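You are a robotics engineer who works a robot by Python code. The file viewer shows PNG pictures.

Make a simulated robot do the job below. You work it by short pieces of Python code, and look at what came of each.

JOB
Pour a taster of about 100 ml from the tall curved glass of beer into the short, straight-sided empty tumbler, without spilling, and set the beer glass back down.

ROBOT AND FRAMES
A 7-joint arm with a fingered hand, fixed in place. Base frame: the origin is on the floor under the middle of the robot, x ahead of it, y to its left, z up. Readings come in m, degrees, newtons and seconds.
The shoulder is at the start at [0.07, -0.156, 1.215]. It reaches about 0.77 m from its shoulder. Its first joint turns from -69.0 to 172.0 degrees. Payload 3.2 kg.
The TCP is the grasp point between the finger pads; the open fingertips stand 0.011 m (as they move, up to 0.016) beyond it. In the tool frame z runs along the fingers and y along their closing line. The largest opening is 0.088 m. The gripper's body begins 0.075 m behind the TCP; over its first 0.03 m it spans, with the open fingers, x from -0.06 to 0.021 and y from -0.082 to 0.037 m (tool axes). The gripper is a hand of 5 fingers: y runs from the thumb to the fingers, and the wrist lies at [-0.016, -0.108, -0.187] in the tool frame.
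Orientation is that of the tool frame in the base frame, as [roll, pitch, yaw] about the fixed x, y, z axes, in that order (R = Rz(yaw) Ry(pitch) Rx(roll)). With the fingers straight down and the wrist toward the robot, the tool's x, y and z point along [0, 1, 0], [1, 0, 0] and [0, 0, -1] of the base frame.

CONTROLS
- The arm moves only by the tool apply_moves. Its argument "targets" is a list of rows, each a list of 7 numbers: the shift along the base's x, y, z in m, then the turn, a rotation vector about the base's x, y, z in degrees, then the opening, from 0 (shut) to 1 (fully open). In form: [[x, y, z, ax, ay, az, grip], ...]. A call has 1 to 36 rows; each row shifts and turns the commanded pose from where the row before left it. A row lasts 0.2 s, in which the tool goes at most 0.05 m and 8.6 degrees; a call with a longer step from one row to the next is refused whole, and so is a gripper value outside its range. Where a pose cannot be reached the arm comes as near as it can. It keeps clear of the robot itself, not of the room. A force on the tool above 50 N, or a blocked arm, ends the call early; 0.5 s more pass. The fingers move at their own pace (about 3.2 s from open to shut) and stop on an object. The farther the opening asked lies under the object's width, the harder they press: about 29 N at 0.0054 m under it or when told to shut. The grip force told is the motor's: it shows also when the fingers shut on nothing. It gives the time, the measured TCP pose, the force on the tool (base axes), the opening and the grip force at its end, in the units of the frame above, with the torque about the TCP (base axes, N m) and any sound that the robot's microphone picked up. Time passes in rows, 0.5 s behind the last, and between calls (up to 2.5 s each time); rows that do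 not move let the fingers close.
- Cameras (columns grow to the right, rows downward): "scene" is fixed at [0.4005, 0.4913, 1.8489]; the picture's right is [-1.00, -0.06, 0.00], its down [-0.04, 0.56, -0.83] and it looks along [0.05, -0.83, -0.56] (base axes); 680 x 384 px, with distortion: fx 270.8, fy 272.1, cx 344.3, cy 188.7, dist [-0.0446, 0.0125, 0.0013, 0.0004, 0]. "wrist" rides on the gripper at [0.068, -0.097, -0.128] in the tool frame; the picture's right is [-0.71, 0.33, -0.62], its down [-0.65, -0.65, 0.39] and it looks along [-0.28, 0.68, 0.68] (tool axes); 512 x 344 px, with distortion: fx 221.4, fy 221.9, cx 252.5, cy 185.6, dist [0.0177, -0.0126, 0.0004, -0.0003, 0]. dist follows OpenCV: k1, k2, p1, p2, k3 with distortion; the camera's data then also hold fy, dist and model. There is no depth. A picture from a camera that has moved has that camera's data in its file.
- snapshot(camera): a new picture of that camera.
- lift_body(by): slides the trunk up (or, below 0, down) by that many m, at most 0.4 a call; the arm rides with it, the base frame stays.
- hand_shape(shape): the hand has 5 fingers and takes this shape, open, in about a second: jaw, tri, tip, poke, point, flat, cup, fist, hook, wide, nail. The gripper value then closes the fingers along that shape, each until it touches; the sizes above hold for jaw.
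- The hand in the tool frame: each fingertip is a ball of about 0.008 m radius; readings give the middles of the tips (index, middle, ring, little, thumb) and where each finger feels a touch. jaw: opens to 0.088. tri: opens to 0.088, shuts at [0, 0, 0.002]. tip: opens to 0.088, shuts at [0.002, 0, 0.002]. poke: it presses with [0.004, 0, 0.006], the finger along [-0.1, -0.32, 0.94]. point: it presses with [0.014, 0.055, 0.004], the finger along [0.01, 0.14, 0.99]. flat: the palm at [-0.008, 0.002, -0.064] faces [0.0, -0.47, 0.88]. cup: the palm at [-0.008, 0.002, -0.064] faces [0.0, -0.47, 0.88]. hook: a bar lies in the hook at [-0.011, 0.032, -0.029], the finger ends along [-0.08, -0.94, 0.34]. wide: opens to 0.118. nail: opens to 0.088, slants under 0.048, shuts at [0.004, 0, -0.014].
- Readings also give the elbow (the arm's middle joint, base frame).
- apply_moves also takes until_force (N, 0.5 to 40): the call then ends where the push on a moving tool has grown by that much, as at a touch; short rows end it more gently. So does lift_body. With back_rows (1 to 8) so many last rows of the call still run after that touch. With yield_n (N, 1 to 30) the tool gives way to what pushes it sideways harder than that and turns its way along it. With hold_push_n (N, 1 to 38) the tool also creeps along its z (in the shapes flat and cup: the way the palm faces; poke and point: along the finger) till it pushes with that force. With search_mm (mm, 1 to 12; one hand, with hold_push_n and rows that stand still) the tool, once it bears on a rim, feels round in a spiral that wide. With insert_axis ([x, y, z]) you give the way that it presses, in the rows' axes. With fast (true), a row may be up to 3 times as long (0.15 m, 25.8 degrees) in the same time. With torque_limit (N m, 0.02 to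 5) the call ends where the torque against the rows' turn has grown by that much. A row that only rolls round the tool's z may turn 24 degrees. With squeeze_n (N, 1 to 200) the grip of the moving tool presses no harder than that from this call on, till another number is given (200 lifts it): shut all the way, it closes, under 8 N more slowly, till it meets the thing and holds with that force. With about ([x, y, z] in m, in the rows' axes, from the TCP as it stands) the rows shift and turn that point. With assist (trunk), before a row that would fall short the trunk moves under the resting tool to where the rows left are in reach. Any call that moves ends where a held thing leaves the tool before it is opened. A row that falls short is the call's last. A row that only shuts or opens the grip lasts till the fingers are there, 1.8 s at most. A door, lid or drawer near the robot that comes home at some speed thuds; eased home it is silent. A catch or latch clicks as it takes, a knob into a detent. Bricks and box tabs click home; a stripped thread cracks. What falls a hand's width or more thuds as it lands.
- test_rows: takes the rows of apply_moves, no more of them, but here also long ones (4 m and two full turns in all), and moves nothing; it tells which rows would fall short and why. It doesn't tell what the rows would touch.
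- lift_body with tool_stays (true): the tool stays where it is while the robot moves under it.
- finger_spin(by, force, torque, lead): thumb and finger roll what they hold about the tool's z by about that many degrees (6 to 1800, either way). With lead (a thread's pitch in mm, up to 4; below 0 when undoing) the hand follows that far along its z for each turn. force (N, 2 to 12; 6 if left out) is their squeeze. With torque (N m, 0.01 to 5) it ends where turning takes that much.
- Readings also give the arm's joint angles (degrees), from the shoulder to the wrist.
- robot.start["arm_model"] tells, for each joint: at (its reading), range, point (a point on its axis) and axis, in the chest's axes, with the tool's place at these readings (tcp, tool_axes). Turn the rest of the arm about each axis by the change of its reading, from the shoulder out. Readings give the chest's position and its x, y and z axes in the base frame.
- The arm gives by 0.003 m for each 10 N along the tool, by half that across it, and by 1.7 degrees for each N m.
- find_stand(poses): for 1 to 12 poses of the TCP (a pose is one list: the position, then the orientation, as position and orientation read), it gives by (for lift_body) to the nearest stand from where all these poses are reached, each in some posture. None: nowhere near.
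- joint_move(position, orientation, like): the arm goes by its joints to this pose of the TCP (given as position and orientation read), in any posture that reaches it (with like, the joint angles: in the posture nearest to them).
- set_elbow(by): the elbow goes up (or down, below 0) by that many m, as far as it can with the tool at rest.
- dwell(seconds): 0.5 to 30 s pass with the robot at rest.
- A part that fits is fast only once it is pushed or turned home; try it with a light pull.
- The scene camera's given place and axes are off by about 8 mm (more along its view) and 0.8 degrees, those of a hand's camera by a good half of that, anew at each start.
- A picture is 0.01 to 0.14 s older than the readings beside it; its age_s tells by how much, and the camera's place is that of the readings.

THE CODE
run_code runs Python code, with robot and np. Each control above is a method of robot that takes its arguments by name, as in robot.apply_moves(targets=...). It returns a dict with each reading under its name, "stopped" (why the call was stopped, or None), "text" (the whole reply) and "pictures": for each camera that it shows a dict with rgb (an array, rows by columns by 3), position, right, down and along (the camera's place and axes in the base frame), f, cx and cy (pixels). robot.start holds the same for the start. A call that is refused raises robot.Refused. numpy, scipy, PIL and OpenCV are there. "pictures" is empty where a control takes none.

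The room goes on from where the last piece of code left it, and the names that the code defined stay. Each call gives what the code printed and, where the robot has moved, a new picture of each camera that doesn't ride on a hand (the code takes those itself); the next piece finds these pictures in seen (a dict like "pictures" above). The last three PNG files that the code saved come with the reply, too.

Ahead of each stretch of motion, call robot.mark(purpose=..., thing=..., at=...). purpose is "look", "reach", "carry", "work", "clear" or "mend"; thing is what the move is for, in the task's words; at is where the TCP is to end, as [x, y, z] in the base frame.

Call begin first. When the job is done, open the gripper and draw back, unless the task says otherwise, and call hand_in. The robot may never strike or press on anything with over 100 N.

Request:
begin()

```text
The code runs in /workdir/runs/start0.
time_s: 0.0
position: [0.2998, 0.1415, 1.4501]
orientation: [-180.0, -0.2, 89.9]
force: [1.2, 0.4, -0.8]
wrist_torque: [0.02, -0.01, 0.03]
finger_gap: 0.0879
gripper_force: 0.1
shape: jaw
fingertips: [[0.0089, 0.0497, -0.0003], [-0.0102, 0.0523, 0.0032], [-0.0272, 0.051, -0.0004], [-0.0456, 0.0467, -0.0192], [-0.0004, -0.0533, 0.0021]]
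joint angles: [159.7, -4.7, 97.2, 50.9, 114.3, 112.8, -117.2]
elbow: [0.1513, -0.1095, 1.4469]
trunk travel left (down, up): [-0.84, 0.0]
chest position: [0.0, -0.0002, 1.2142]
chest axes: [[1.0, 0.0, -0.0001], [0.0, 1.0, 0.0002], [0.0001, -0.0002, 1.0]]
at 0 s; pictures: scene
```

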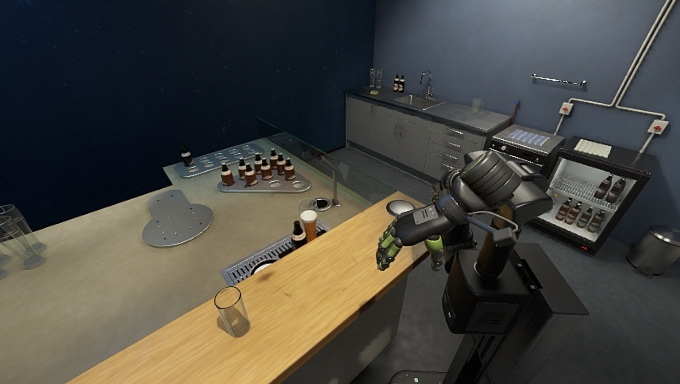

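```python
import numpy as np, cv2
from PIL import Image
print({k:(v if k!='pictures' else list(v.keys())) for k,v in robot.start.items()})
s=robot.snapshot(camera='scene'); w=robot.snapshot(camera='wrist')
print(s['text']); print(w['text'])
S=s['pictures']['scene']; W=w['pictures']['wrist']
print({k:v for k,v in S.items() if k!='rgb'}); print({k:v for k,v in W.items() if k!='rgb'})
Image.fromarray(S['rgb']).resize((2040,1152),Image.LANCZOS).save('scene.png')
Image.fromarray(W['rgb']).resize((1536,1032),Image.LANCZOS).save('wrist.png')
```

```text
{'stopped': None, 'text': 'time_s: 0.0\nposition: [0.2998, 0.1415, 1.4501]\norientation: [-180.0, -0.2, 89.9]\nforce: [1.2, 0.4, -0.8]\nwrist_torque: [0.02, -0.01, 0.03]\nfinger_gap: 0.0879\ngripper_force: 0.1\nshape: jaw\nfingertips: [[0.0089, 0.0497, -0.0003], [-0.0102, 0.0523, 0.0032], [-0.0272, 0.051, -0.0004], [-0.0456, 0.0467, -0.0192], [-0.0004, -0.0533, 0.0021]]\njoint angles: [159.7, -4.7, 97.2, 50.9, 114.3, 112.8, -117.2]\nelbow: [0.1513, -0.1095, 1.4469]\ntrunk travel left (down, up): [-0.84, 0.0]\nchest position: [0.0, -0.0002, 1.2142]\nchest axes: [[1.0, 0.0, -0.0001], [0.0, 1.0, 0.0002], [0.0001, -0.0002, 1.0]]', 'time_s': 0.0, 'position': [0.2998, 0.1415, 1.4501], 'orientation': [-180.0, -0.2, 89.9], 'force': [1.2, 0.4, -0.8], 'wrist_torque': [0.02, -0.01, 0.03], 'finger_gap': 0.0879, 'gripper_force': 0.1, 'shape': 'jaw', 'fingertips': [[0.0089, 0.0497, -0.0003], [-0.0102, 0.0523, 0.0032], [-0.0272, 0.051, -0.0004], [-0.0456, 0.0467, -0.0192], [-0.0004, -0.0533, 0.0021]], 'joint angles': [159.7, -4.7, 97.2, 50.9, 114.3, 112.8, -117.2], 'elbow': [0.1513, -0.1095, 1.4469], 'trunk travel left (down, up)': [-0.84, 0.0], 'chest position': [0.0, -0.0002, 1.2142], 'chest axes': [[1.0, 0.0, -0.0001], [0.0, 1.0, 0.0002],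 [0.0001, -0.0002, 1.0]], 'pictures': ['scene', 'wrist'], 'arm_model': {'at': [159.74, -4.66, 97.24, 50.89, 114.33, 112.81, -117.24], 'range': [[-66.0, 170.0], [-23.0, 147.0], [-147.0, 147.0], [2.0, 144.0], [-164.0, 164.0], [-115.0, 115.0], [-172.0, 172.0]], 'point': [[0.0699, -0.0898, 0.0003], [0.0699, -0.1555, 0.0003], [0.0956, -0.1494, 0.07], [0.1515, -0.1074, 0.2317], [0.1717, -0.0439, 0.3074], [0.1932, 0.1244, 0.4236], [0.2263, 0.1245, 0.3797]], 'axis': [[0.0, -1.0, 0.0002], [0.9382, -0.0001, -0.3462], [0.345, 0.0814, 0.9351], [-0.9272, -0.1255, 0.353], [0.1042, 0.8186, 0.5648], [-0.7099, 0.459, -0.5342], [0.6017, 0.0009, -0.7987]], 'slides': [False, False, False, False, False, False, False], 'tcp': [0.3009, 0.1409, 0.2368], 'tool_axes': [[0.0007, 1.0, 0.0017], [1.0, -0.0007, -0.0002], [-0.0002, 0.0017, -1.0]]}}
taken
taken
{'position': array([0.4005, 0.4913, 1.8489]), 'right': array([-0.998, -0.063,  0.   ]), 'down': array([-0.0353,  0.5587, -0.8286]), 'along': array([ 0.0522, -0.827 , -0.5598]), 'f': 270.8, 'cx': 344.3, 'cy': 188.7, 'fy': 272.1, 'dist': array([-0.0446,  0.0125,  0.0013,  0.0004,  0.    ]), 'model': 'radial', 'age_s': 0.04}
{'position': array([0.2047, 0.2088, 1.5788]), 'right': array([ 0.3311, -0.7095,  0.6221]), 'down': array([-0.6542, -0.6477, -0.3905]), 'along': array([ 0.68  , -0.2776, -0.6786]), 'f': 221.4, 'cx': 252.5, 'cy': 185.6, 'fy': 221.9, 'dist': array([ 0.0177, -0.0126,  0.0004, -0.0003,  0.    ]), 'model': 'radial', 'age_s': 0.043}
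at 0 s; pictures: wrist.png
```

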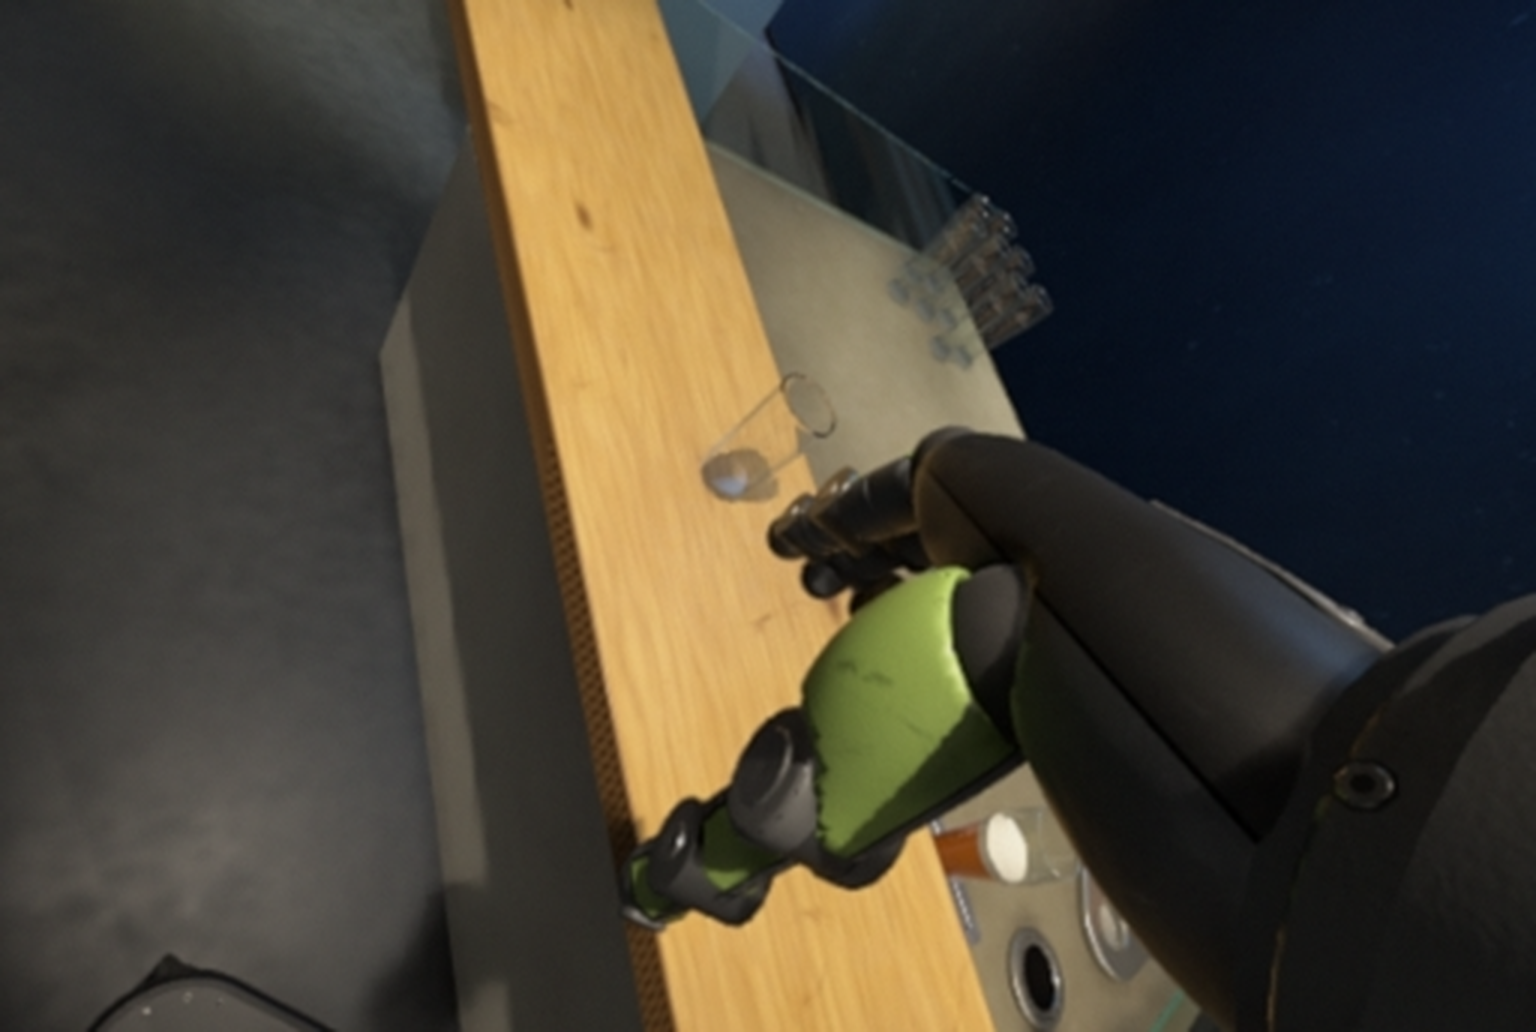

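View /workdir/runs/start0/scene.png

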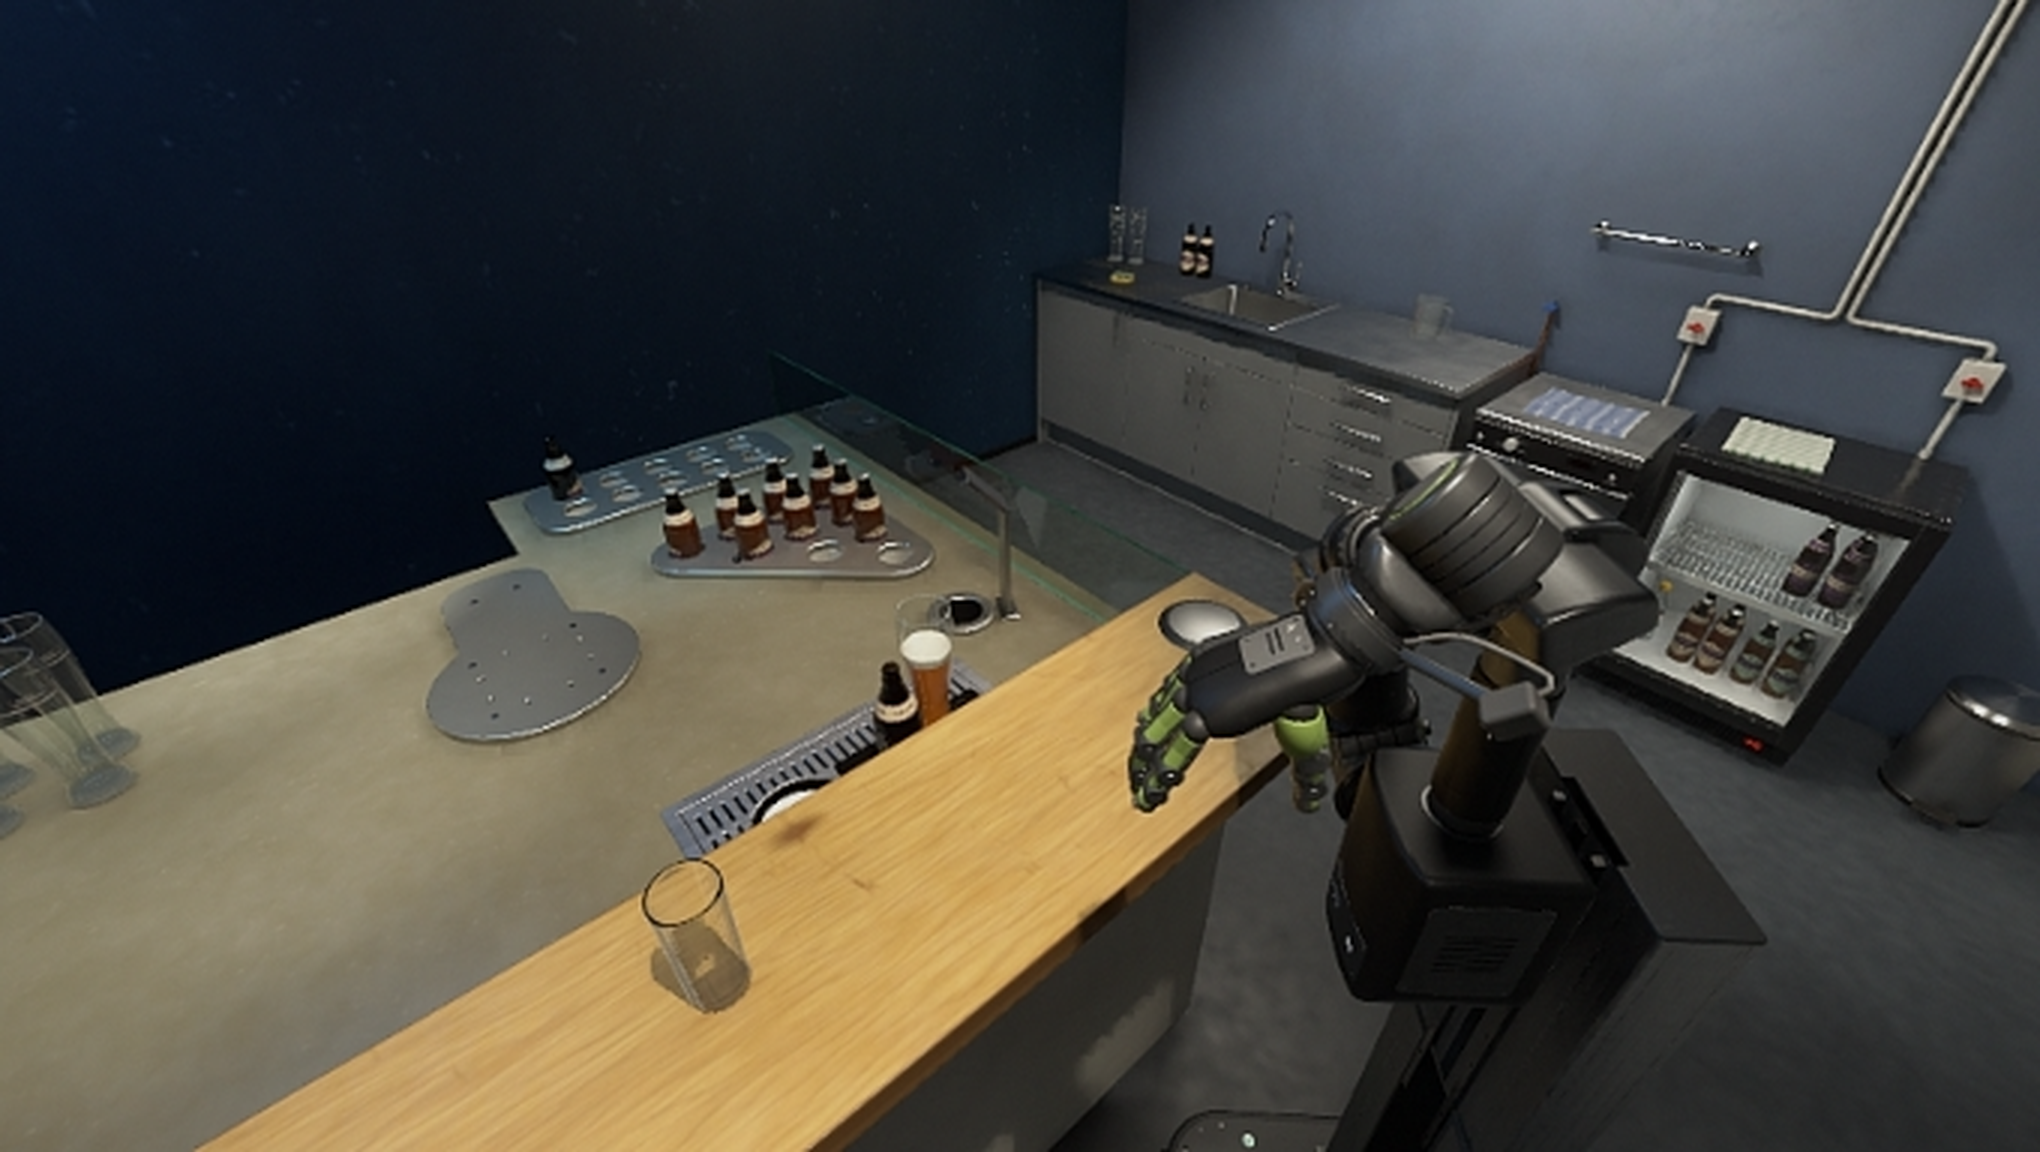

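```python
def avg(cam,n=8):
    P=[robot.snapshot(camera=cam)['pictures'][cam] for i in range(n)]
    Q=dict(P[-1]); Q['rgb']=np.clip(np.mean([p['rgb'].astype(float) for p in P],0)+.5,0,255).astype(np.uint8); return Q
def crop(P,x0,y0,x1,y1,k,name,pts=[],grid=10):
    im=Image.fromarray(P['rgb'][y0:y1,x0:x1]).resize(((x1-x0)*k,(y1-y0)*k),Image.BICUBIC)
    a=np.array(im).copy()
    for x in range((x0+grid-1)//grid*grid,x1,grid):
        X=int((x-x0+.5)*k); cv2.line(a,(X,0),(X,8),(255,255,0),1); cv2.putText(a,str(x),(X-12,20),0,.4,(255,255,0),1)
    for y in range((y0+grid-1)//grid*grid,y1,grid):
        Y=int((y-y0+.5)*k); cv2.line(a,(0,Y),(8,Y),(255,255,0),1); cv2.putText(a,str(y),(10,Y+4),0,.4,(255,255,0),1)
    for p in pts:
        cv2.circle(a,(int((p[0]-x0+.5)*k),int((p[1]-y0+.5)*k)),1,(0,255,255) if len(p)<3 else p[2],-1)
    if name: Image.fromarray(a).save(name)
    return a
S0=avg('scene'); W0=avg('wrist')
crop(S0,260,180,360,280,10,'a.png'); crop(S0,195,270,275,350,12,'b.png'); crop(W0,295,250,385,330,12,'c.png')
```

```text
at 0 s; pictures: a.png, b.png, c.png
```

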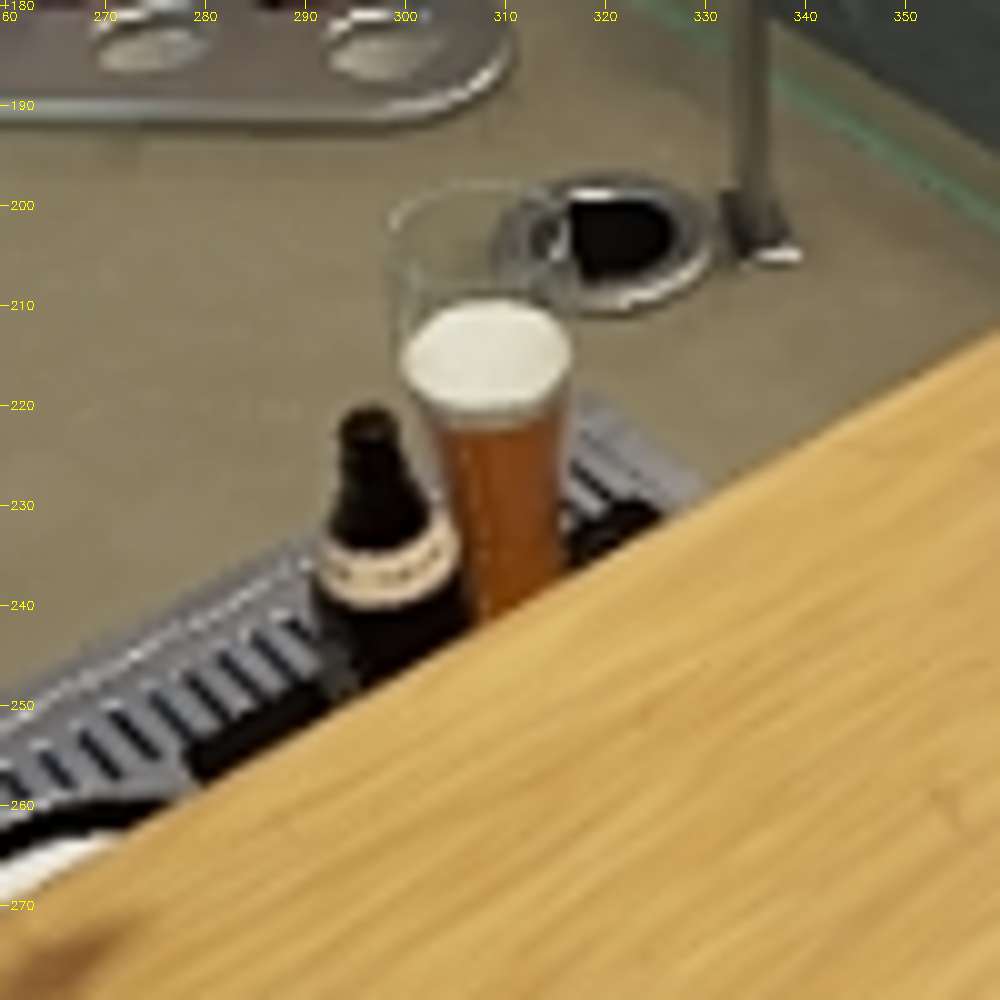

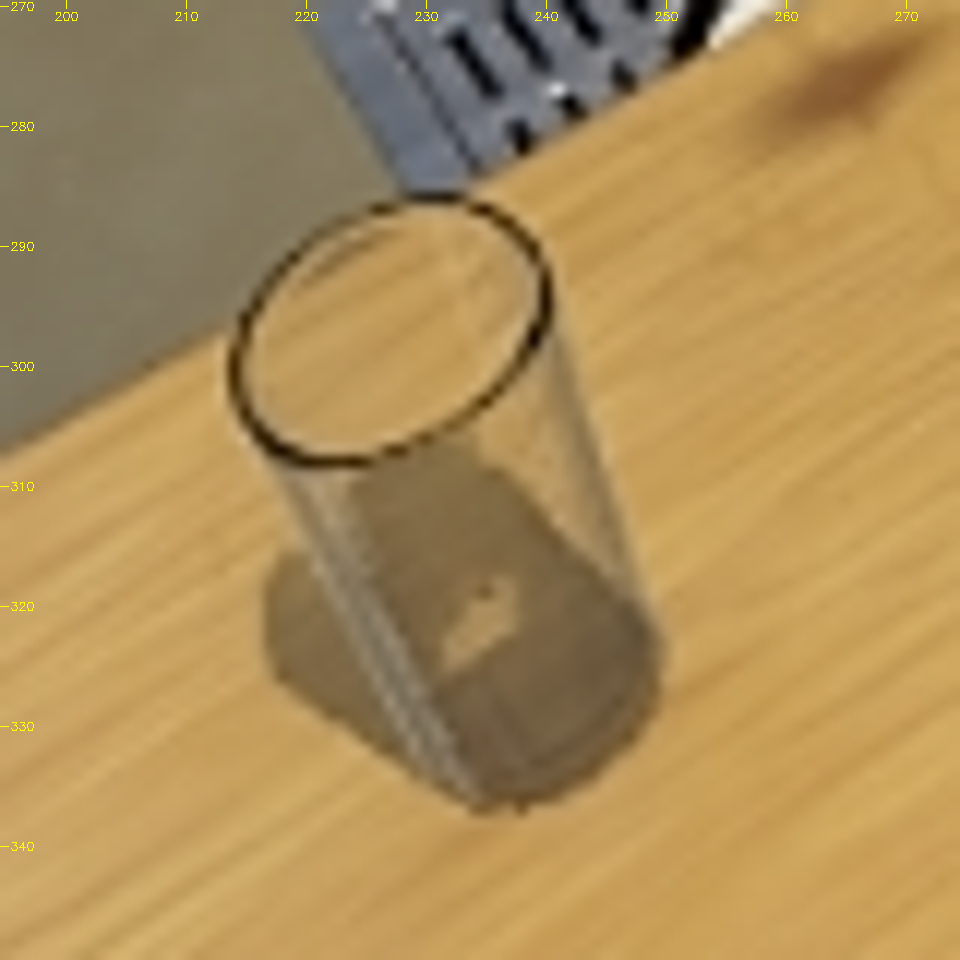

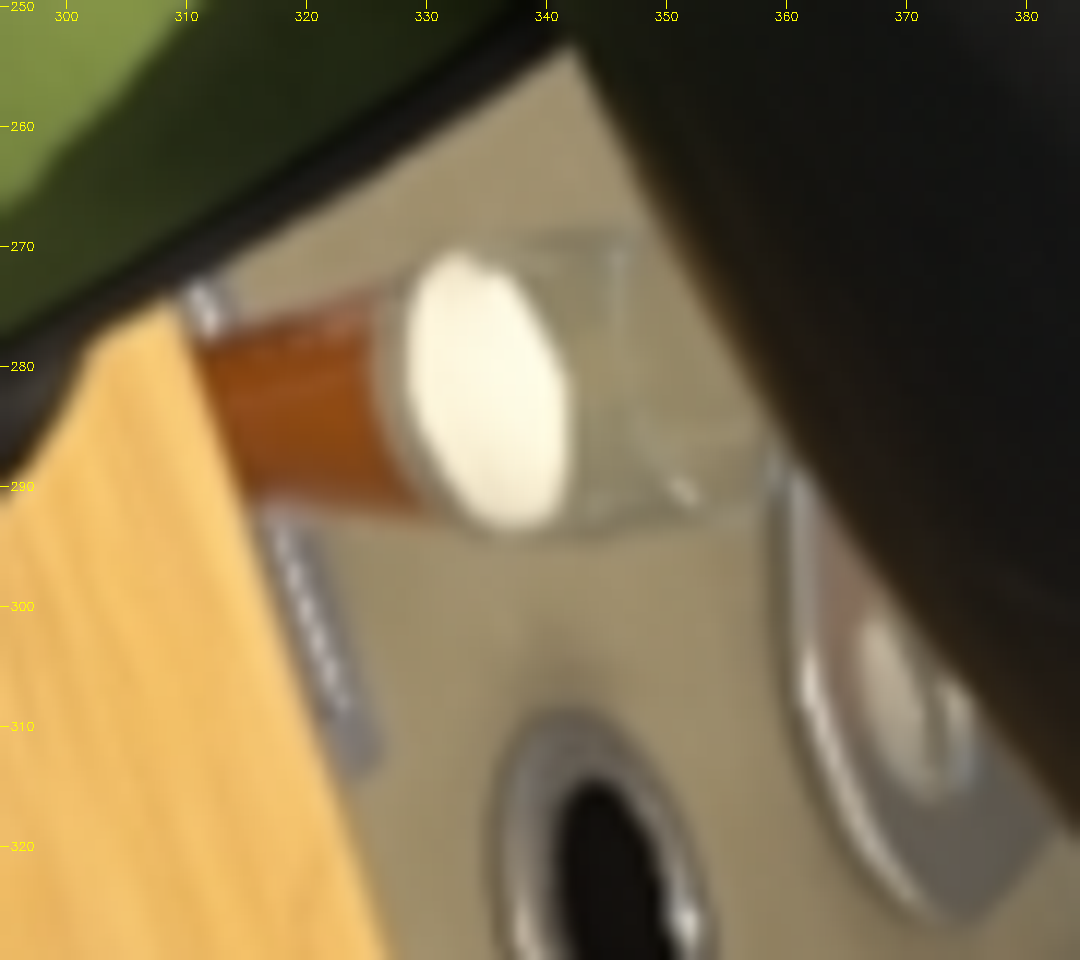

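```python
from scipy.spatial.transform import Rotation as Rot
from scipy.optimize import least_squares
np.set_printoptions(precision=4,suppress=True)
def KK(P): return np.array([[P['f'],0,P['cx']],[0,P['fy'],P['cy']],[0,0,1.]])
def RC(P):
    M=np.array([P['right'],P['down'],P['along']]).T
    u,s_,v=np.linalg.svd(M); return u@v
def ray(P,uv):
    n=cv2.undistortPoints(np.array([[uv]],float),KK(P),np.array(P['dist'],float))[0,0]
    d=RC(P)@np.array([n[0],n[1],1]); return np.array(P['position'],float),d/np.linalg.norm(d)
def proj(P,X):
    X=np.atleast_2d(np.array(X,float)); c=(X-P['position'])@RC(P)
    return cv2.projectPoints(c,np.zeros(3),np.zeros(3),KK(P),np.array(P['dist'],float))[0][:,0]
def tri(*obs):
    A=np.zeros((3,3));b=np.zeros(3);rs=[]
    for P,uv in obs:
        o,d=ray(P,uv);M=np.eye(3)-np.outer(d,d);A+=M;b+=M@o;rs.append((o,M))
    X=np.linalg.solve(A,b); return X,[round(float(np.linalg.norm(M@(X-o))),4) for o,M in rs]
def atz(P,uv,z):
    o,d=ray(P,uv); return o+d*(z-o[2])/d[2]
print('foam',tri((S0,(308.2,214.9)),(W0,(335.1,282.1))))
print('hole',tri((S0,(320,203)),(W0,(345.5,324))))
print('tumb rim',tri((S0,(227,296.9)),(W0,(269.2,134.8))))
print('tumb bot',tri((S0,(239,327.5)),(W0,(242,158))))
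crop(W0,220,110,300,180,13,'c.png')
crop(S0,370,180,450,280,10,'a.png')
crop(W0,190,150,330,320,6,'b.png')
```

```text
foam (array([ 0.6189, -0.4378,  1.0829]), [0.0087, 0.0087])
hole (array([ 0.6156, -0.7485,  0.9175]), [0.0109, 0.0109])
tumb rim (array([0.7234, 0.1003, 1.247 ]), [0.0035, 0.0035])
tumb bot (array([0.7237, 0.1009, 1.1131]), [0.0082, 0.0082])
at 0 s; pictures: c.png, a.png, b.png
```

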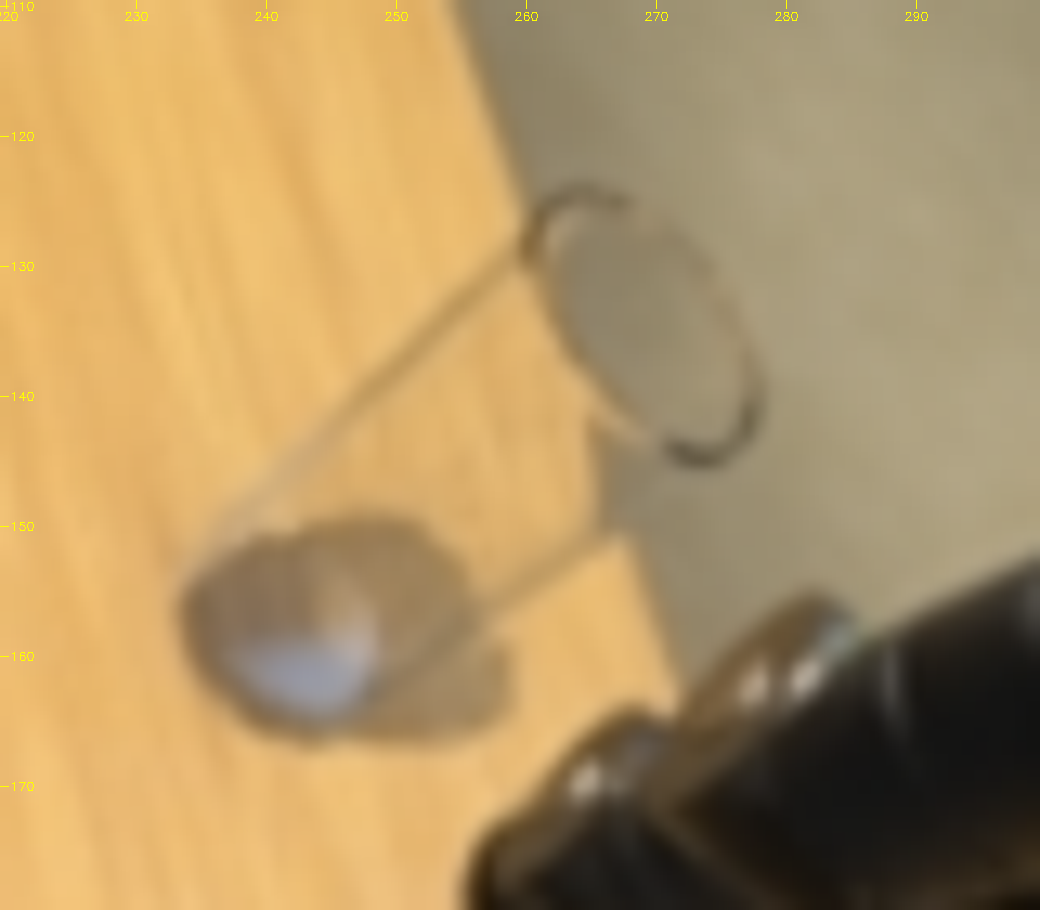

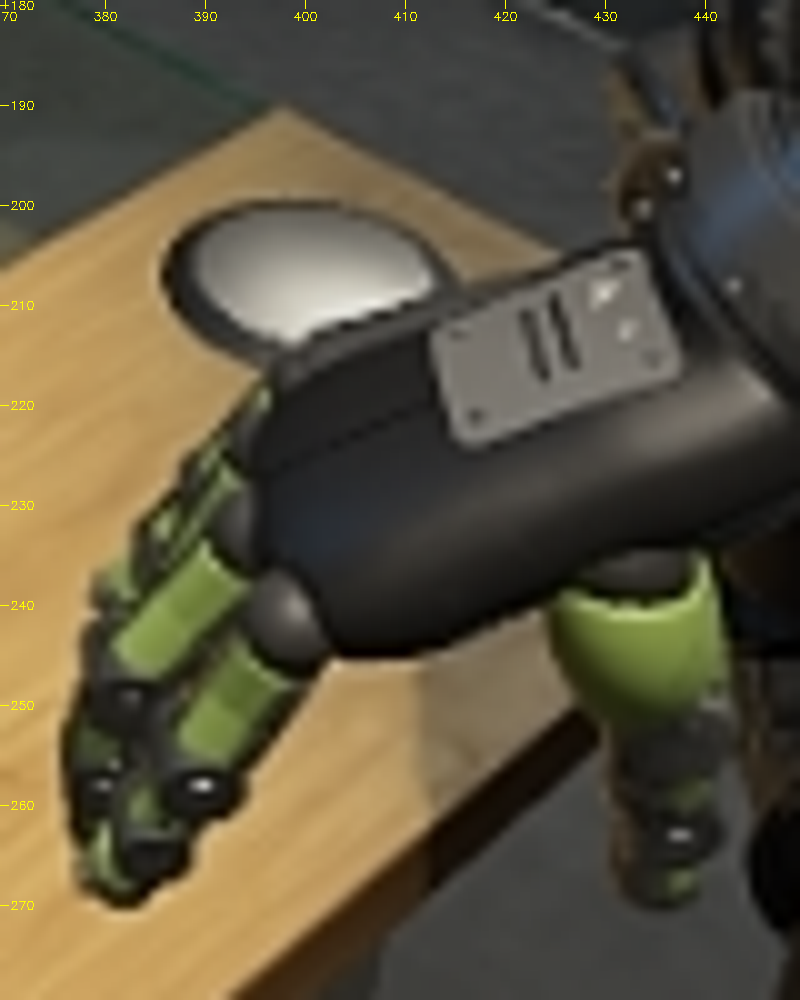

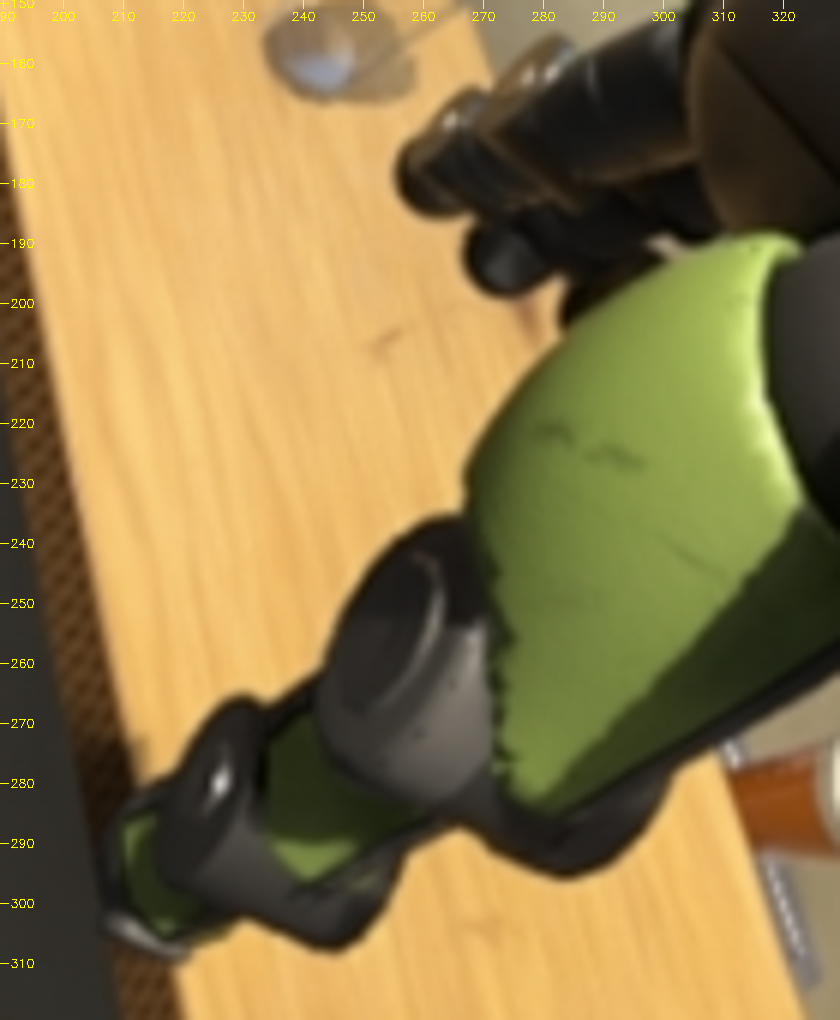

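```python
for z in (1.08,1.10,1.12):
    print('z',z)
    for n,uv in [('far0',(66,383)),('far1',(195,307.5)),('far2',(260,269)),('far3',(359.5,212)),('corner',(398,190)),('near0',(269,383)),('near1',(393,279)),('near2',(428,250)),('knot',(287,294)),('dish',(400,208))]:
        print(' S',n,atz(S0,uv,z))
    for n,uv in [('far0',(219,0)),('far1',(254.5,110)),('far2',(309,275)),('far3',(326.5,329.5)),('near0',(154,0)),('near1',(190,167)),('near2',(220.5,319.5)),('knot',(253.5,207))]:
        print(' W',n,atz(W0,uv,z))
print(tri((S0,(287,294)),(W0,(253.5,207))))
print('rim',tri((S0,(307.2,203)),(W0,(352,280))))
def Rof(r): return Rot.from_euler('xyz',r['orientation'],degrees=True).as_matrix()
r=robot.start
tips=np.array(r['fingertips'])@Rof(r).T+r['position']
print(proj(S0,tips)); print(proj(W0,tips))
```

```text
z 1.08
 S far0 [1.1171 0.2646 1.08  ]
 S far1 [0.8956 0.0411 1.08  ]
 S far2 [ 0.739  -0.1205  1.08  ]
 S far3 [ 0.3922 -0.4628  1.08  ]
 S corner [ 0.2011 -0.6501  1.08  ]
 S near0 [0.6055 0.2256 1.08  ]
 S near1 [ 0.2718 -0.1084  1.08  ]
 S near2 [ 0.1269 -0.2496  1.08  ]
 S knot [ 0.6194 -0.0277  1.08  ]
 S dish [ 0.2067 -0.5034  1.08  ]
 W far0 [1.5149 0.6191 1.08  ]
 W far1 [1.041 0.15  1.08 ]
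 W far2 [ 0.5742 -0.3202  1.08  ]
 W far3 [ 0.4588 -0.4329  1.08  ]
 W near0 [1.06   0.6652 1.08  ]
 W near1 [0.5943 0.1946 1.08  ]
 W near2 [ 0.3241 -0.0721  1.08  ]
 W knot [ 0.6371 -0.0312  1.08  ]
z 1.1
 S far0 [1.0985 0.2705 1.1   ]
 S far1 [0.8827 0.0528 1.1   ]
 S far2 [ 0.7302 -0.1045  1.1   ]
 S far3 [ 0.3924 -0.438   1.1   ]
 S corner [ 0.2063 -0.6204  1.1   ]
 S near0 [0.6002 0.2325 1.1   ]
 S near1 [ 0.2752 -0.0928  1.1   ]
 S near2 [ 0.1341 -0.2303  1.1   ]
 S knot [ 0.6137 -0.0142  1.1   ]
 S dish [ 0.2117 -0.4775  1.1   ]
 W far0 [1.4624 0.6027 1.1   ]
 W far1 [1.0074 0.1523 1.1   ]
 W far2 [ 0.5594 -0.299   1.1   ]
 W far3 [ 0.4486 -0.4072  1.1   ]
 W near0 [1.0257 0.6469 1.1   ]
 W near1 [0.5787 0.1951 1.1   ]
 W near2 [ 0.3193 -0.0608  1.1   ]
 W knot [ 0.6197 -0.0216  1.1   ]
z 1.12
 S far0 [1.0798 0.2764 1.12  ]
 S far1 [0.8699 0.0646 1.12  ]
 S far2 [ 0.7214 -0.0886  1.12  ]
 S far3 [ 0.3926 -0.4131  1.12  ]
 S corner [ 0.2115 -0.5907  1.12  ]
 S near0 [0.5948 0.2394 1.12  ]
 S near1 [ 0.2785 -0.0772  1.12  ]
 S near2 [ 0.1412 -0.211   1.12  ]
 S knot [ 0.608  -0.0007  1.12  ]
 S dish [ 0.2168 -0.4516  1.12  ]
 W far0 [1.4098 0.5862 1.12  ]
 W far1 [0.9739 0.1547 1.12  ]
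 W far2 [ 0.5446 -0.2778  1.12  ]
 W far3 [ 0.4384 -0.3815  1.12  ]
 W near0 [0.9914 0.6286 1.12  ]
 W near1 [0.5631 0.1957 1.12  ]
 W near2 [ 0.3145 -0.0495  1.12  ]
 W knot [ 0.6024 -0.012   1.12  ]
(array([ 0.6144, -0.0164,  1.103 ]), [0.0036, 0.0036])
rim (array([ 0.617 , -0.4335,  1.1515]), [0.008, 0.008])
[[383.1794 265.0901]
 [381.1559 258.4299]
 [381.5586 250.5685]
 [384.0272 237.0829]
 [437.6987 264.5959]]
[[263.0225 178.2102]
 [275.3135 191.2294]
 [289.5726 202.1607]
 [317.1122 211.2611]
 [220.4815 296.3053]]
at 0 s; pictures: none, as the robot has not moved
```

```python
AM=robot.start['arm_model']
q0=np.array(AM['at']); PT=np.array(AM['point']); AX=np.array(AM['axis']); AX/=np.linalg.norm(AX,axis=1)[:,None]; RG=np.array(AM['range'])
TA=np.array(AM['tool_axes']).T
chest=np.array([0,0,1.2142])
def fk(q,ch=None):
    ch=chest if ch is None else ch
    R=np.eye(3);t=np.zeros(3);pts=[]
    for i in range(7):
        pts.append(R@PT[i]+t+ch)
        Ri=Rot.from_rotvec(AX[i]*np.radians(q[i]-q0[i])).as_matrix()
        t=t+R@(PT[i]-Ri@PT[i]);R=R@Ri
    return R@np.array(AM['tcp'])+t+ch,R@TA,np.array(pts)
p,R,pts=fk(q0);print(p,pts)
print(np.linalg.norm(pts[3]-pts[1]),np.linalg.norm(pts[5]-pts[3]))
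def ik(p,R,qi,wq=0.0003):
    def f(q):
        a,b,_=fk(q); return np.r_[(a-p)*10,Rot.from_matrix(b@R.T).as_rotvec(),(q-qi)*wq*0.1]
    s=least_squares(f,np.clip(qi,RG[:,0]+.1,RG[:,1]-.1),bounds=(RG[:,0],RG[:,1]))
    return s.x,np.linalg.norm(s.fun[:3])/10,np.degrees(np.linalg.norm(s.fun[3:6]))
U=np.array([1,1,0])/2**.5; V=np.array([1,-1,0])/2**.5
for z in (1.08,1.10,1.12,1.14,1.16):
    b=atz(S0,(296.3,222),z); print('bottle top',b,b@U,b@V, proj(W0,b), proj(S0,[b[0],b[1],0.92]))
for n,uv in [('tray1',(221,271)),('tray2',(318.5,218.5))]:
    for z in (0.9,0.92): b=atz(S0,uv,z);print(n,b,b@U,b@V)
print(tri((S0,(318.5,218.5)),(W0,(326.5,313))))
```

```text
[0.3009 0.1409 1.451 ] [[ 0.0699 -0.0898  1.2145]
 [ 0.0699 -0.1555  1.2145]
 [ 0.0956 -0.1494  1.2842]
 [ 0.1515 -0.1074  1.4459]
 [ 0.1717 -0.0439  1.5216]
 [ 0.1932  0.1244  1.6378]
 [ 0.2263  0.1245  1.5939]]
0.25003625737080615 0.30380213955796953
bottle top [ 0.6622 -0.3775  1.08  ] 0.20131136002657574 0.735231565115503 [[322.8131 261.0513]] [[299.7803 248.3266]]
bottle top [ 0.6554 -0.3549  1.1   ] 0.21247760966724644 0.7144372651845046 [[323.3432 258.3027]] [[300.2783 252.067 ]]
bottle top [ 0.6486 -0.3323  1.12  ] 0.22364385930791728 0.6936429652535058 [[323.9074 255.3786]] [[300.7924 255.9222]]
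bottle top [ 0.6418 -0.3097  1.14  ] 0.23481010894858795 0.6728486653225073 [[324.5091 252.2618]] [[301.3235 259.8974]]
bottle top [ 0.635  -0.2871  1.16  ] 0.24597635858925865 0.6520543653915087 [[325.1522 248.9324]] [[301.8724 263.998 ]]
tray1 [ 0.9857 -0.2405  0.9   ] 0.5269454647208425 0.867049260727148
tray1 [ 0.9734 -0.2251  0.92  ] 0.5291301493607692 0.8474211743859341
tray2 [ 0.6098 -0.6168  0.9   ] -0.004955021305995593 0.8673276211648902
tray2 [ 0.6054 -0.5934  0.92  ] 0.008440549328805955 0.8476936678105508
(array([ 0.61  , -0.6376,  0.8979]), [0.0122, 0.0122])
at 0 s; pictures: none, as the robot has not moved
```

```python
def Rg(psi,p,roll=0):
    psi,p=np.radians([psi,p]); h=np.array([np.cos(psi),np.sin(psi),0]); up=np.array([0,0,1.])
    z=h*np.cos(p)-up*np.sin(p); x=up*np.cos(p)+h*np.sin(p); y=np.cross(z,x)
    return Rot.from_rotvec(h*np.radians(roll)).as_matrix()@np.array([x,y,z]).T
def eul(R): return Rot.from_matrix(R).as_euler('xyz',degrees=True)
def rows_from(poses,p0,R0):
    rows=[];pp,RR=np.array(p0),R0
    for p,R,g in poses:
        rows.append([*map(float,np.array(p)-pp),*map(float,np.degrees(Rot.from_matrix(R@RR.T).as_rotvec())),float(g)]);pp,RR=np.array(p),R
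    return rows
def slerp(R0,R1,s): return Rot.from_rotvec(s*Rot.from_matrix(R1@R0.T).as_rotvec()).as_matrix()@R0
def ease(t): return t*t*(3-2*t)
G=np.array([0.618,-0.436,1.09]);T=np.array([0.7235,0.1005,1.245])
p_start=np.array(robot.start['position']);R_start=Rof(robot.start)
for psi in (15,30):
    R1=Rg(psi,28); h=np.array([np.cos(np.radians(psi)),np.sin(np.radians(psi)),0])
    p1=G-0.13*h+[0,0,0.13]
    N=24
    poses=[(p_start+(p1-p_start)*ease(i/N)+np.array([0.12,0,0])*np.sin(np.pi*ease(i/N)),slerp(R_start,R1,ease(i/N)),1) for i in range(1,N+1)]
    rows=rows_from(poses,p_start,R_start)
    t=robot.test_rows(targets=rows);print(t)
    q=q0.copy()
    for k,(p,R,g) in enumerate(poses+[(G,R1,1)]):
        q,e1,e2=ik(p,R,q)
        if k%4==3 or k==N: print(k,q.round(0),round(e1,4),round(e2,1),fk(q)[2][3],fk(q)[2][5])
```

```text
{'stopped': None, 'text': 'every row is in reach\nfingertips at the last pose, as now bent (base frame): [[0.51, -0.518, 1.229], [0.505, -0.521, 1.211], [0.494, -0.524, 1.197], [0.468, -0.526, 1.19], [0.482, -0.419, 1.22]]', 'every row is in reach': '', 'fingertips at the last pose, as now bent (base frame)': [[0.51, -0.518, 1.229], [0.505, -0.521, 1.211], [0.494, -0.524, 1.197], [0.468, -0.526, 1.19], [0.482, -0.419, 1.22]], 'pictures': {}}
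3 [ 156.   10.   94.   70.  112.  106. -109.] 0.0 0.0 [ 0.1701 -0.1696  1.4431] [0.2229 0.0769 1.6127]
7 [ 150.   36.   86.   94.   99.   94. -100.] 0.0 0.0 [ 0.1818 -0.2778  1.4016] [ 0.2918 -0.0363  1.5495]
11 [144.  63.  77. 109.  80.  81. -90.] 0.0 0.0 [ 0.1563 -0.3638  1.3225] [ 0.3426 -0.17    1.464 ]
15 [140.  89.  71. 116.  63.  70. -83.] 0.0 0.0 [ 0.0974 -0.4033  1.2332] [ 0.3388 -0.2905  1.379 ]
19 [138. 107.  69. 116.  54.  61. -79.] 0.0 0.0 [ 0.0446 -0.4006  1.172 ] [ 0.3106 -0.3768  1.3169]
23 [137. 113.  69. 114.  52.  57. -78.] 0.0 0.0 [ 0.0283 -0.3945  1.1541] [ 0.2978 -0.4103  1.2934]
24 [112.  83.  57.  94.  25.  35. -30.] 0.0 0.0 [ 0.1259 -0.3991  1.2206] [ 0.4234 -0.3767  1.1634]
{'stopped': None, 'text': 'every row is in reach\nfingertips at the last pose, as now bent (base frame): [[0.535, -0.544, 1.229], [0.531, -0.548, 1.211], [0.52, -0.553, 1.197], [0.496, -0.563, 1.19], [0.482, -0.455, 1.22]]', 'every row is in reach': '', 'fingertips at the last pose, as now bent (base frame)': [[0.535, -0.544, 1.229], [0.531, -0.548, 1.211], [0.52, -0.553, 1.197], [0.496, -0.563, 1.19], [0.482, -0.455, 1.22]], 'pictures': {}}
3 [ 155.   10.   95.   70.  112.  106. -110.] 0.0 0.0 [ 0.172  -0.1731  1.4421] [0.2259 0.0717 1.6137]
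7 [ 148.   38.   88.   93.  101.   93. -105.] 0.0 0.0 [ 0.1846 -0.287   1.3936] [ 0.301  -0.056   1.5528]
11 [ 140.   66.   80.  104.   86.   77. -103.] 0.0 0.0 [ 0.1541 -0.3714  1.3084] [ 0.3558 -0.2108  1.4691]
15 [ 136.   90.   75.  105.   78.   62. -104.] 0.0 0.0 [ 0.094  -0.4039  1.229 ] [ 0.3506 -0.3531  1.3835]
19 [ 134.  104.   73.   99.   80.   51. -109.] 0.0 0.0 [ 0.0503 -0.4029  1.1838] [ 0.3176 -0.4549  1.3186]
23 [ 134.  108.   71.   94.   83.   47. -112.] 0.0 0.0 [ 0.0398 -0.4001  1.1723] [ 0.3021 -0.494   1.2933]
24 [109.  85.  60.  86.  53.  15. -65.] 0.0 0.0 [ 0.1168 -0.4011  1.2162] [ 0.4147 -0.429   1.1634]
at 0 s; pictures: scene
```

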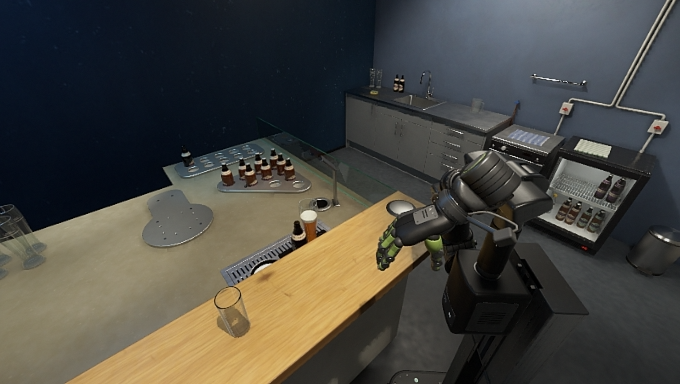

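```python
CP=R_start.T@(W0['position']-p_start); CR=R_start.T@RC(W0)
def wcam(p,R):
    P=dict(W0); M=R@CR; P.update(position=p+R@CP,right=M[:,0],down=M[:,1],along=M[:,2]); return P
psi=22;R1=Rg(psi,28); h=np.array([np.cos(np.radians(psi)),np.sin(np.radians(psi)),0])
p1=G-0.11*h+[0,0,0.14]
for s in np.linspace(0,1,11):
    p=p_start+(p1-p_start)*s+np.array([0.10,0,0])*np.sin(np.pi*s);R=slerp(R_start,R1,s)
    print(round(s,1),p,proj(wcam(p,R),[G,[G[0],G[1],.91],T,T-[0,0,.14],[.655,-.355,1.1]]).round(0).tolist())
# pour poses
def Rz(a): return Rot.from_euler('z',a,degrees=True).as_matrix()
def dirv(a): return np.array([np.cos(np.radians(a)),np.sin(np.radians(a)),0])
def tiltR(a,th): return Rot.from_rotvec(np.cross([0,0,1],dirv(a))*np.radians(th)).as_matrix()
qg=np.array([112,83,57,94,35,28,-45.])
for ps in (30,45,60,75):
  for rel in (45,60,75):
    q=qg.copy();out=[]
    for th in (0,30,60,70,85):
        a=ps+rel;Rt=tiltR(a,th);R=Rt@Rg(ps,28)
        lip=T+[0,0,0.02]-dirv(a)*(0.015+0.05*max(0,1-th/60))
        p=lip-Rt@(dirv(a)*0.036+[0,0,0.065])
        q,e1,e2=ik(p,R,q)
        if th in(60,85): out.append((q.round(0).tolist(),round(e1,3),fk(q)[2][3].round(2).tolist(),fk(q)[2][5].round(2).tolist()))
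    print(ps,rel,*out)
```

```text
0.0 [0.2998 0.1415 1.4501] [[334.0, 281.0], [296.0, 285.0], [267.0, 135.0], [238.0, 159.0], [323.0, 258.0]]
0.1 [0.3523 0.0796 1.4281] [[336.0, 274.0], [297.0, 285.0], [235.0, 126.0], [210.0, 159.0], [321.0, 252.0]]
0.2 [0.4018 0.0178 1.4061] [[337.0, 269.0], [299.0, 286.0], [195.0, 122.0], [177.0, 164.0], [317.0, 247.0]]
0.3 [ 0.4456 -0.0441  1.3841] [[336.0, 264.0], [299.0, 288.0], [144.0, 125.0], [137.0, 176.0], [310.0, 244.0]]
0.4 [ 0.4814 -0.106   1.3621] [[333.0, 259.0], [300.0, 291.0], [80.0, 136.0], [91.0, 198.0], [302.0, 242.0]]
0.5 [ 0.5079 -0.1679  1.34  ] [[326.0, 254.0], [298.0, 293.0], [-3.0, 161.0], [35.0, 231.0], [289.0, 241.0]]
0.6 [ 0.5246 -0.2297  1.318 ] [[315.0, 250.0], [295.0, 296.0], [-98.0, 205.0], [-28.0, 279.0], [272.0, 243.0]]
0.7 [ 0.532  -0.2916  1.296 ] [[298.0, 249.0], [289.0, 300.0], [-100.0, 254.0], [-86.0, 340.0], [250.0, 248.0]]
0.8 [ 0.5315 -0.3535  1.274 ] [[275.0, 252.0], [280.0, 307.0], [1150.0, -110.0], [-47.0, 362.0], [221.0, 261.0]]
0.9 [ 0.5253 -0.4153  1.252 ] [[247.0, 265.0], [268.0, 319.0], [23334.0, -10841.0], [691.0, -140.0], [187.0, 284.0]]
1.0 [ 0.516  -0.4772  1.23  ] [[214.0, 290.0], [257.0, 340.0], [1656981.0, -1070519.0], [7913.0, -6969.0], [149.0, 325.0]]
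30 45 ([116.0, -8.0, 66.0, 42.0, 53.0, 79.0, -86.0], np.float64(0.0), [0.29, -0.09, 1.31], [0.52, 0.1, 1.34]) ([106.0, -23.0, 89.0, 15.0, 20.0, 76.0, -119.0], np.float64(0.001), [0.28, -0.03, 1.27], [0.52, 0.13, 1.35])
30 60 ([118.0, -1.0, 58.0, 56.0, 41.0, 70.0, -69.0], np.float64(0.0), [0.3, -0.13, 1.32], [0.52, 0.08, 1.29]) ([120.0, -7.0, 51.0, 52.0, 38.0, 69.0, -86.0], np.float64(0.0), [0.29, -0.1, 1.32], [0.52, 0.09, 1.29])
30 75 ([115.0, -0.0, 51.0, 57.0, 25.0, 64.0, -49.0], np.float64(0.0), [0.3, -0.13, 1.3], [0.53, 0.05, 1.25]) ([119.0, -3.0, 42.0, 58.0, 16.0, 63.0, -57.0], np.float64(0.0), [0.3, -0.13, 1.32], [0.54, 0.05, 1.24])
45 45 ([120.0, 3.0, 62.0, 55.0, 55.0, 62.0, -87.0], np.float64(0.0), [0.29, -0.14, 1.33], [0.53, 0.05, 1.34]) ([121.0, -7.0, 57.0, 44.0, 53.0, 64.0, -108.0], np.float64(0.0), [0.29, -0.1, 1.33], [0.53, 0.09, 1.35])
45 60 ([119.0, 7.0, 56.0, 61.0, 36.0, 52.0, -67.0], np.float64(0.0), [0.3, -0.16, 1.32], [0.53, 0.03, 1.29]) ([123.0, 2.0, 48.0, 60.0, 30.0, 52.0, -78.0], np.float64(0.0), [0.29, -0.14, 1.33], [0.53, 0.04, 1.29])
45 75 ([112.0, 8.0, 56.0, 57.0, 11.0, 46.0, -44.0], np.float64(0.0), [0.31, -0.17, 1.29], [0.55, 0.01, 1.25]) ([115.0, 5.0, 48.0, 57.0, -5.0, 48.0, -46.0], np.float64(0.0), [0.3, -0.16, 1.3], [0.56, -0.0, 1.24])
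60 45 ([119.0, 9.0, 62.0, 55.0, 57.0, 43.0, -97.0], np.float64(0.0), [0.29, -0.17, 1.32], [0.54, 0.0, 1.34]) ([122.0, 2.0, 56.0, 52.0, 52.0, 46.0, -109.0], np.float64(0.0), [0.29, -0.14, 1.34], [0.54, 0.04, 1.35])
60 60 ([108.0, 14.0, 73.0, 56.0, 26.0, 33.0, -80.0], np.float64(0.0), [0.31, -0.19, 1.28], [0.56, -0.02, 1.29]) ([112.0, 13.0, 68.0, 58.0, 9.0, 35.0, -83.0], np.float64(0.0), [0.3, -0.19, 1.3], [0.55, -0.01, 1.29])
60 75 ([85.0, 11.0, 111.0, 47.0, -15.0, 20.0, -76.0], np.float64(0.0), [0.32, -0.18, 1.2], [0.58, -0.03, 1.25]) ([85.0, 10.0, 111.0, 44.0, -65.0, 17.0, -49.0], np.float64(0.0), [0.32, -0.17, 1.2], [0.59, -0.04, 1.24])
75 45 ([128.0, -11.0, 5.0, 43.0, 8.0, -9.0, 4.0], np.float64(0.0), [0.28, -0.1, 1.34], [0.58, -0.04, 1.34]) ([132.0, -22.0, -9.0, 48.0, 5.0, -1.0, 2.0], np.float64(0.0), [0.26, -0.07, 1.35], [0.56, -0.01, 1.35])
75 60 ([101.0, -9.0, 15.0, 2.0, 32.0, -19.0, -31.0], np.float64(0.006), [0.31, -0.11, 1.23], [0.61, -0.07, 1.3]) ([101.0, -9.0, 45.0, 2.0, 33.0, -17.0, -83.0], np.float64(0.011), [0.31, -0.1, 1.24], [0.61, -0.06, 1.31])
75 75 ([97.0, -4.0, 59.0, 12.0, 68.0, -14.0, -105.0], np.float64(0.004), [0.32, -0.11, 1.23], [0.61, -0.06, 1.25]) ([95.0, -4.0, 72.0, 12.0, 71.0, -24.0, -141.0], np.float64(0.007), [0.32, -0.11, 1.23], [0.61, -0.06, 1.25])
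at 0 s; pictures: none, as the robot has not moved
```

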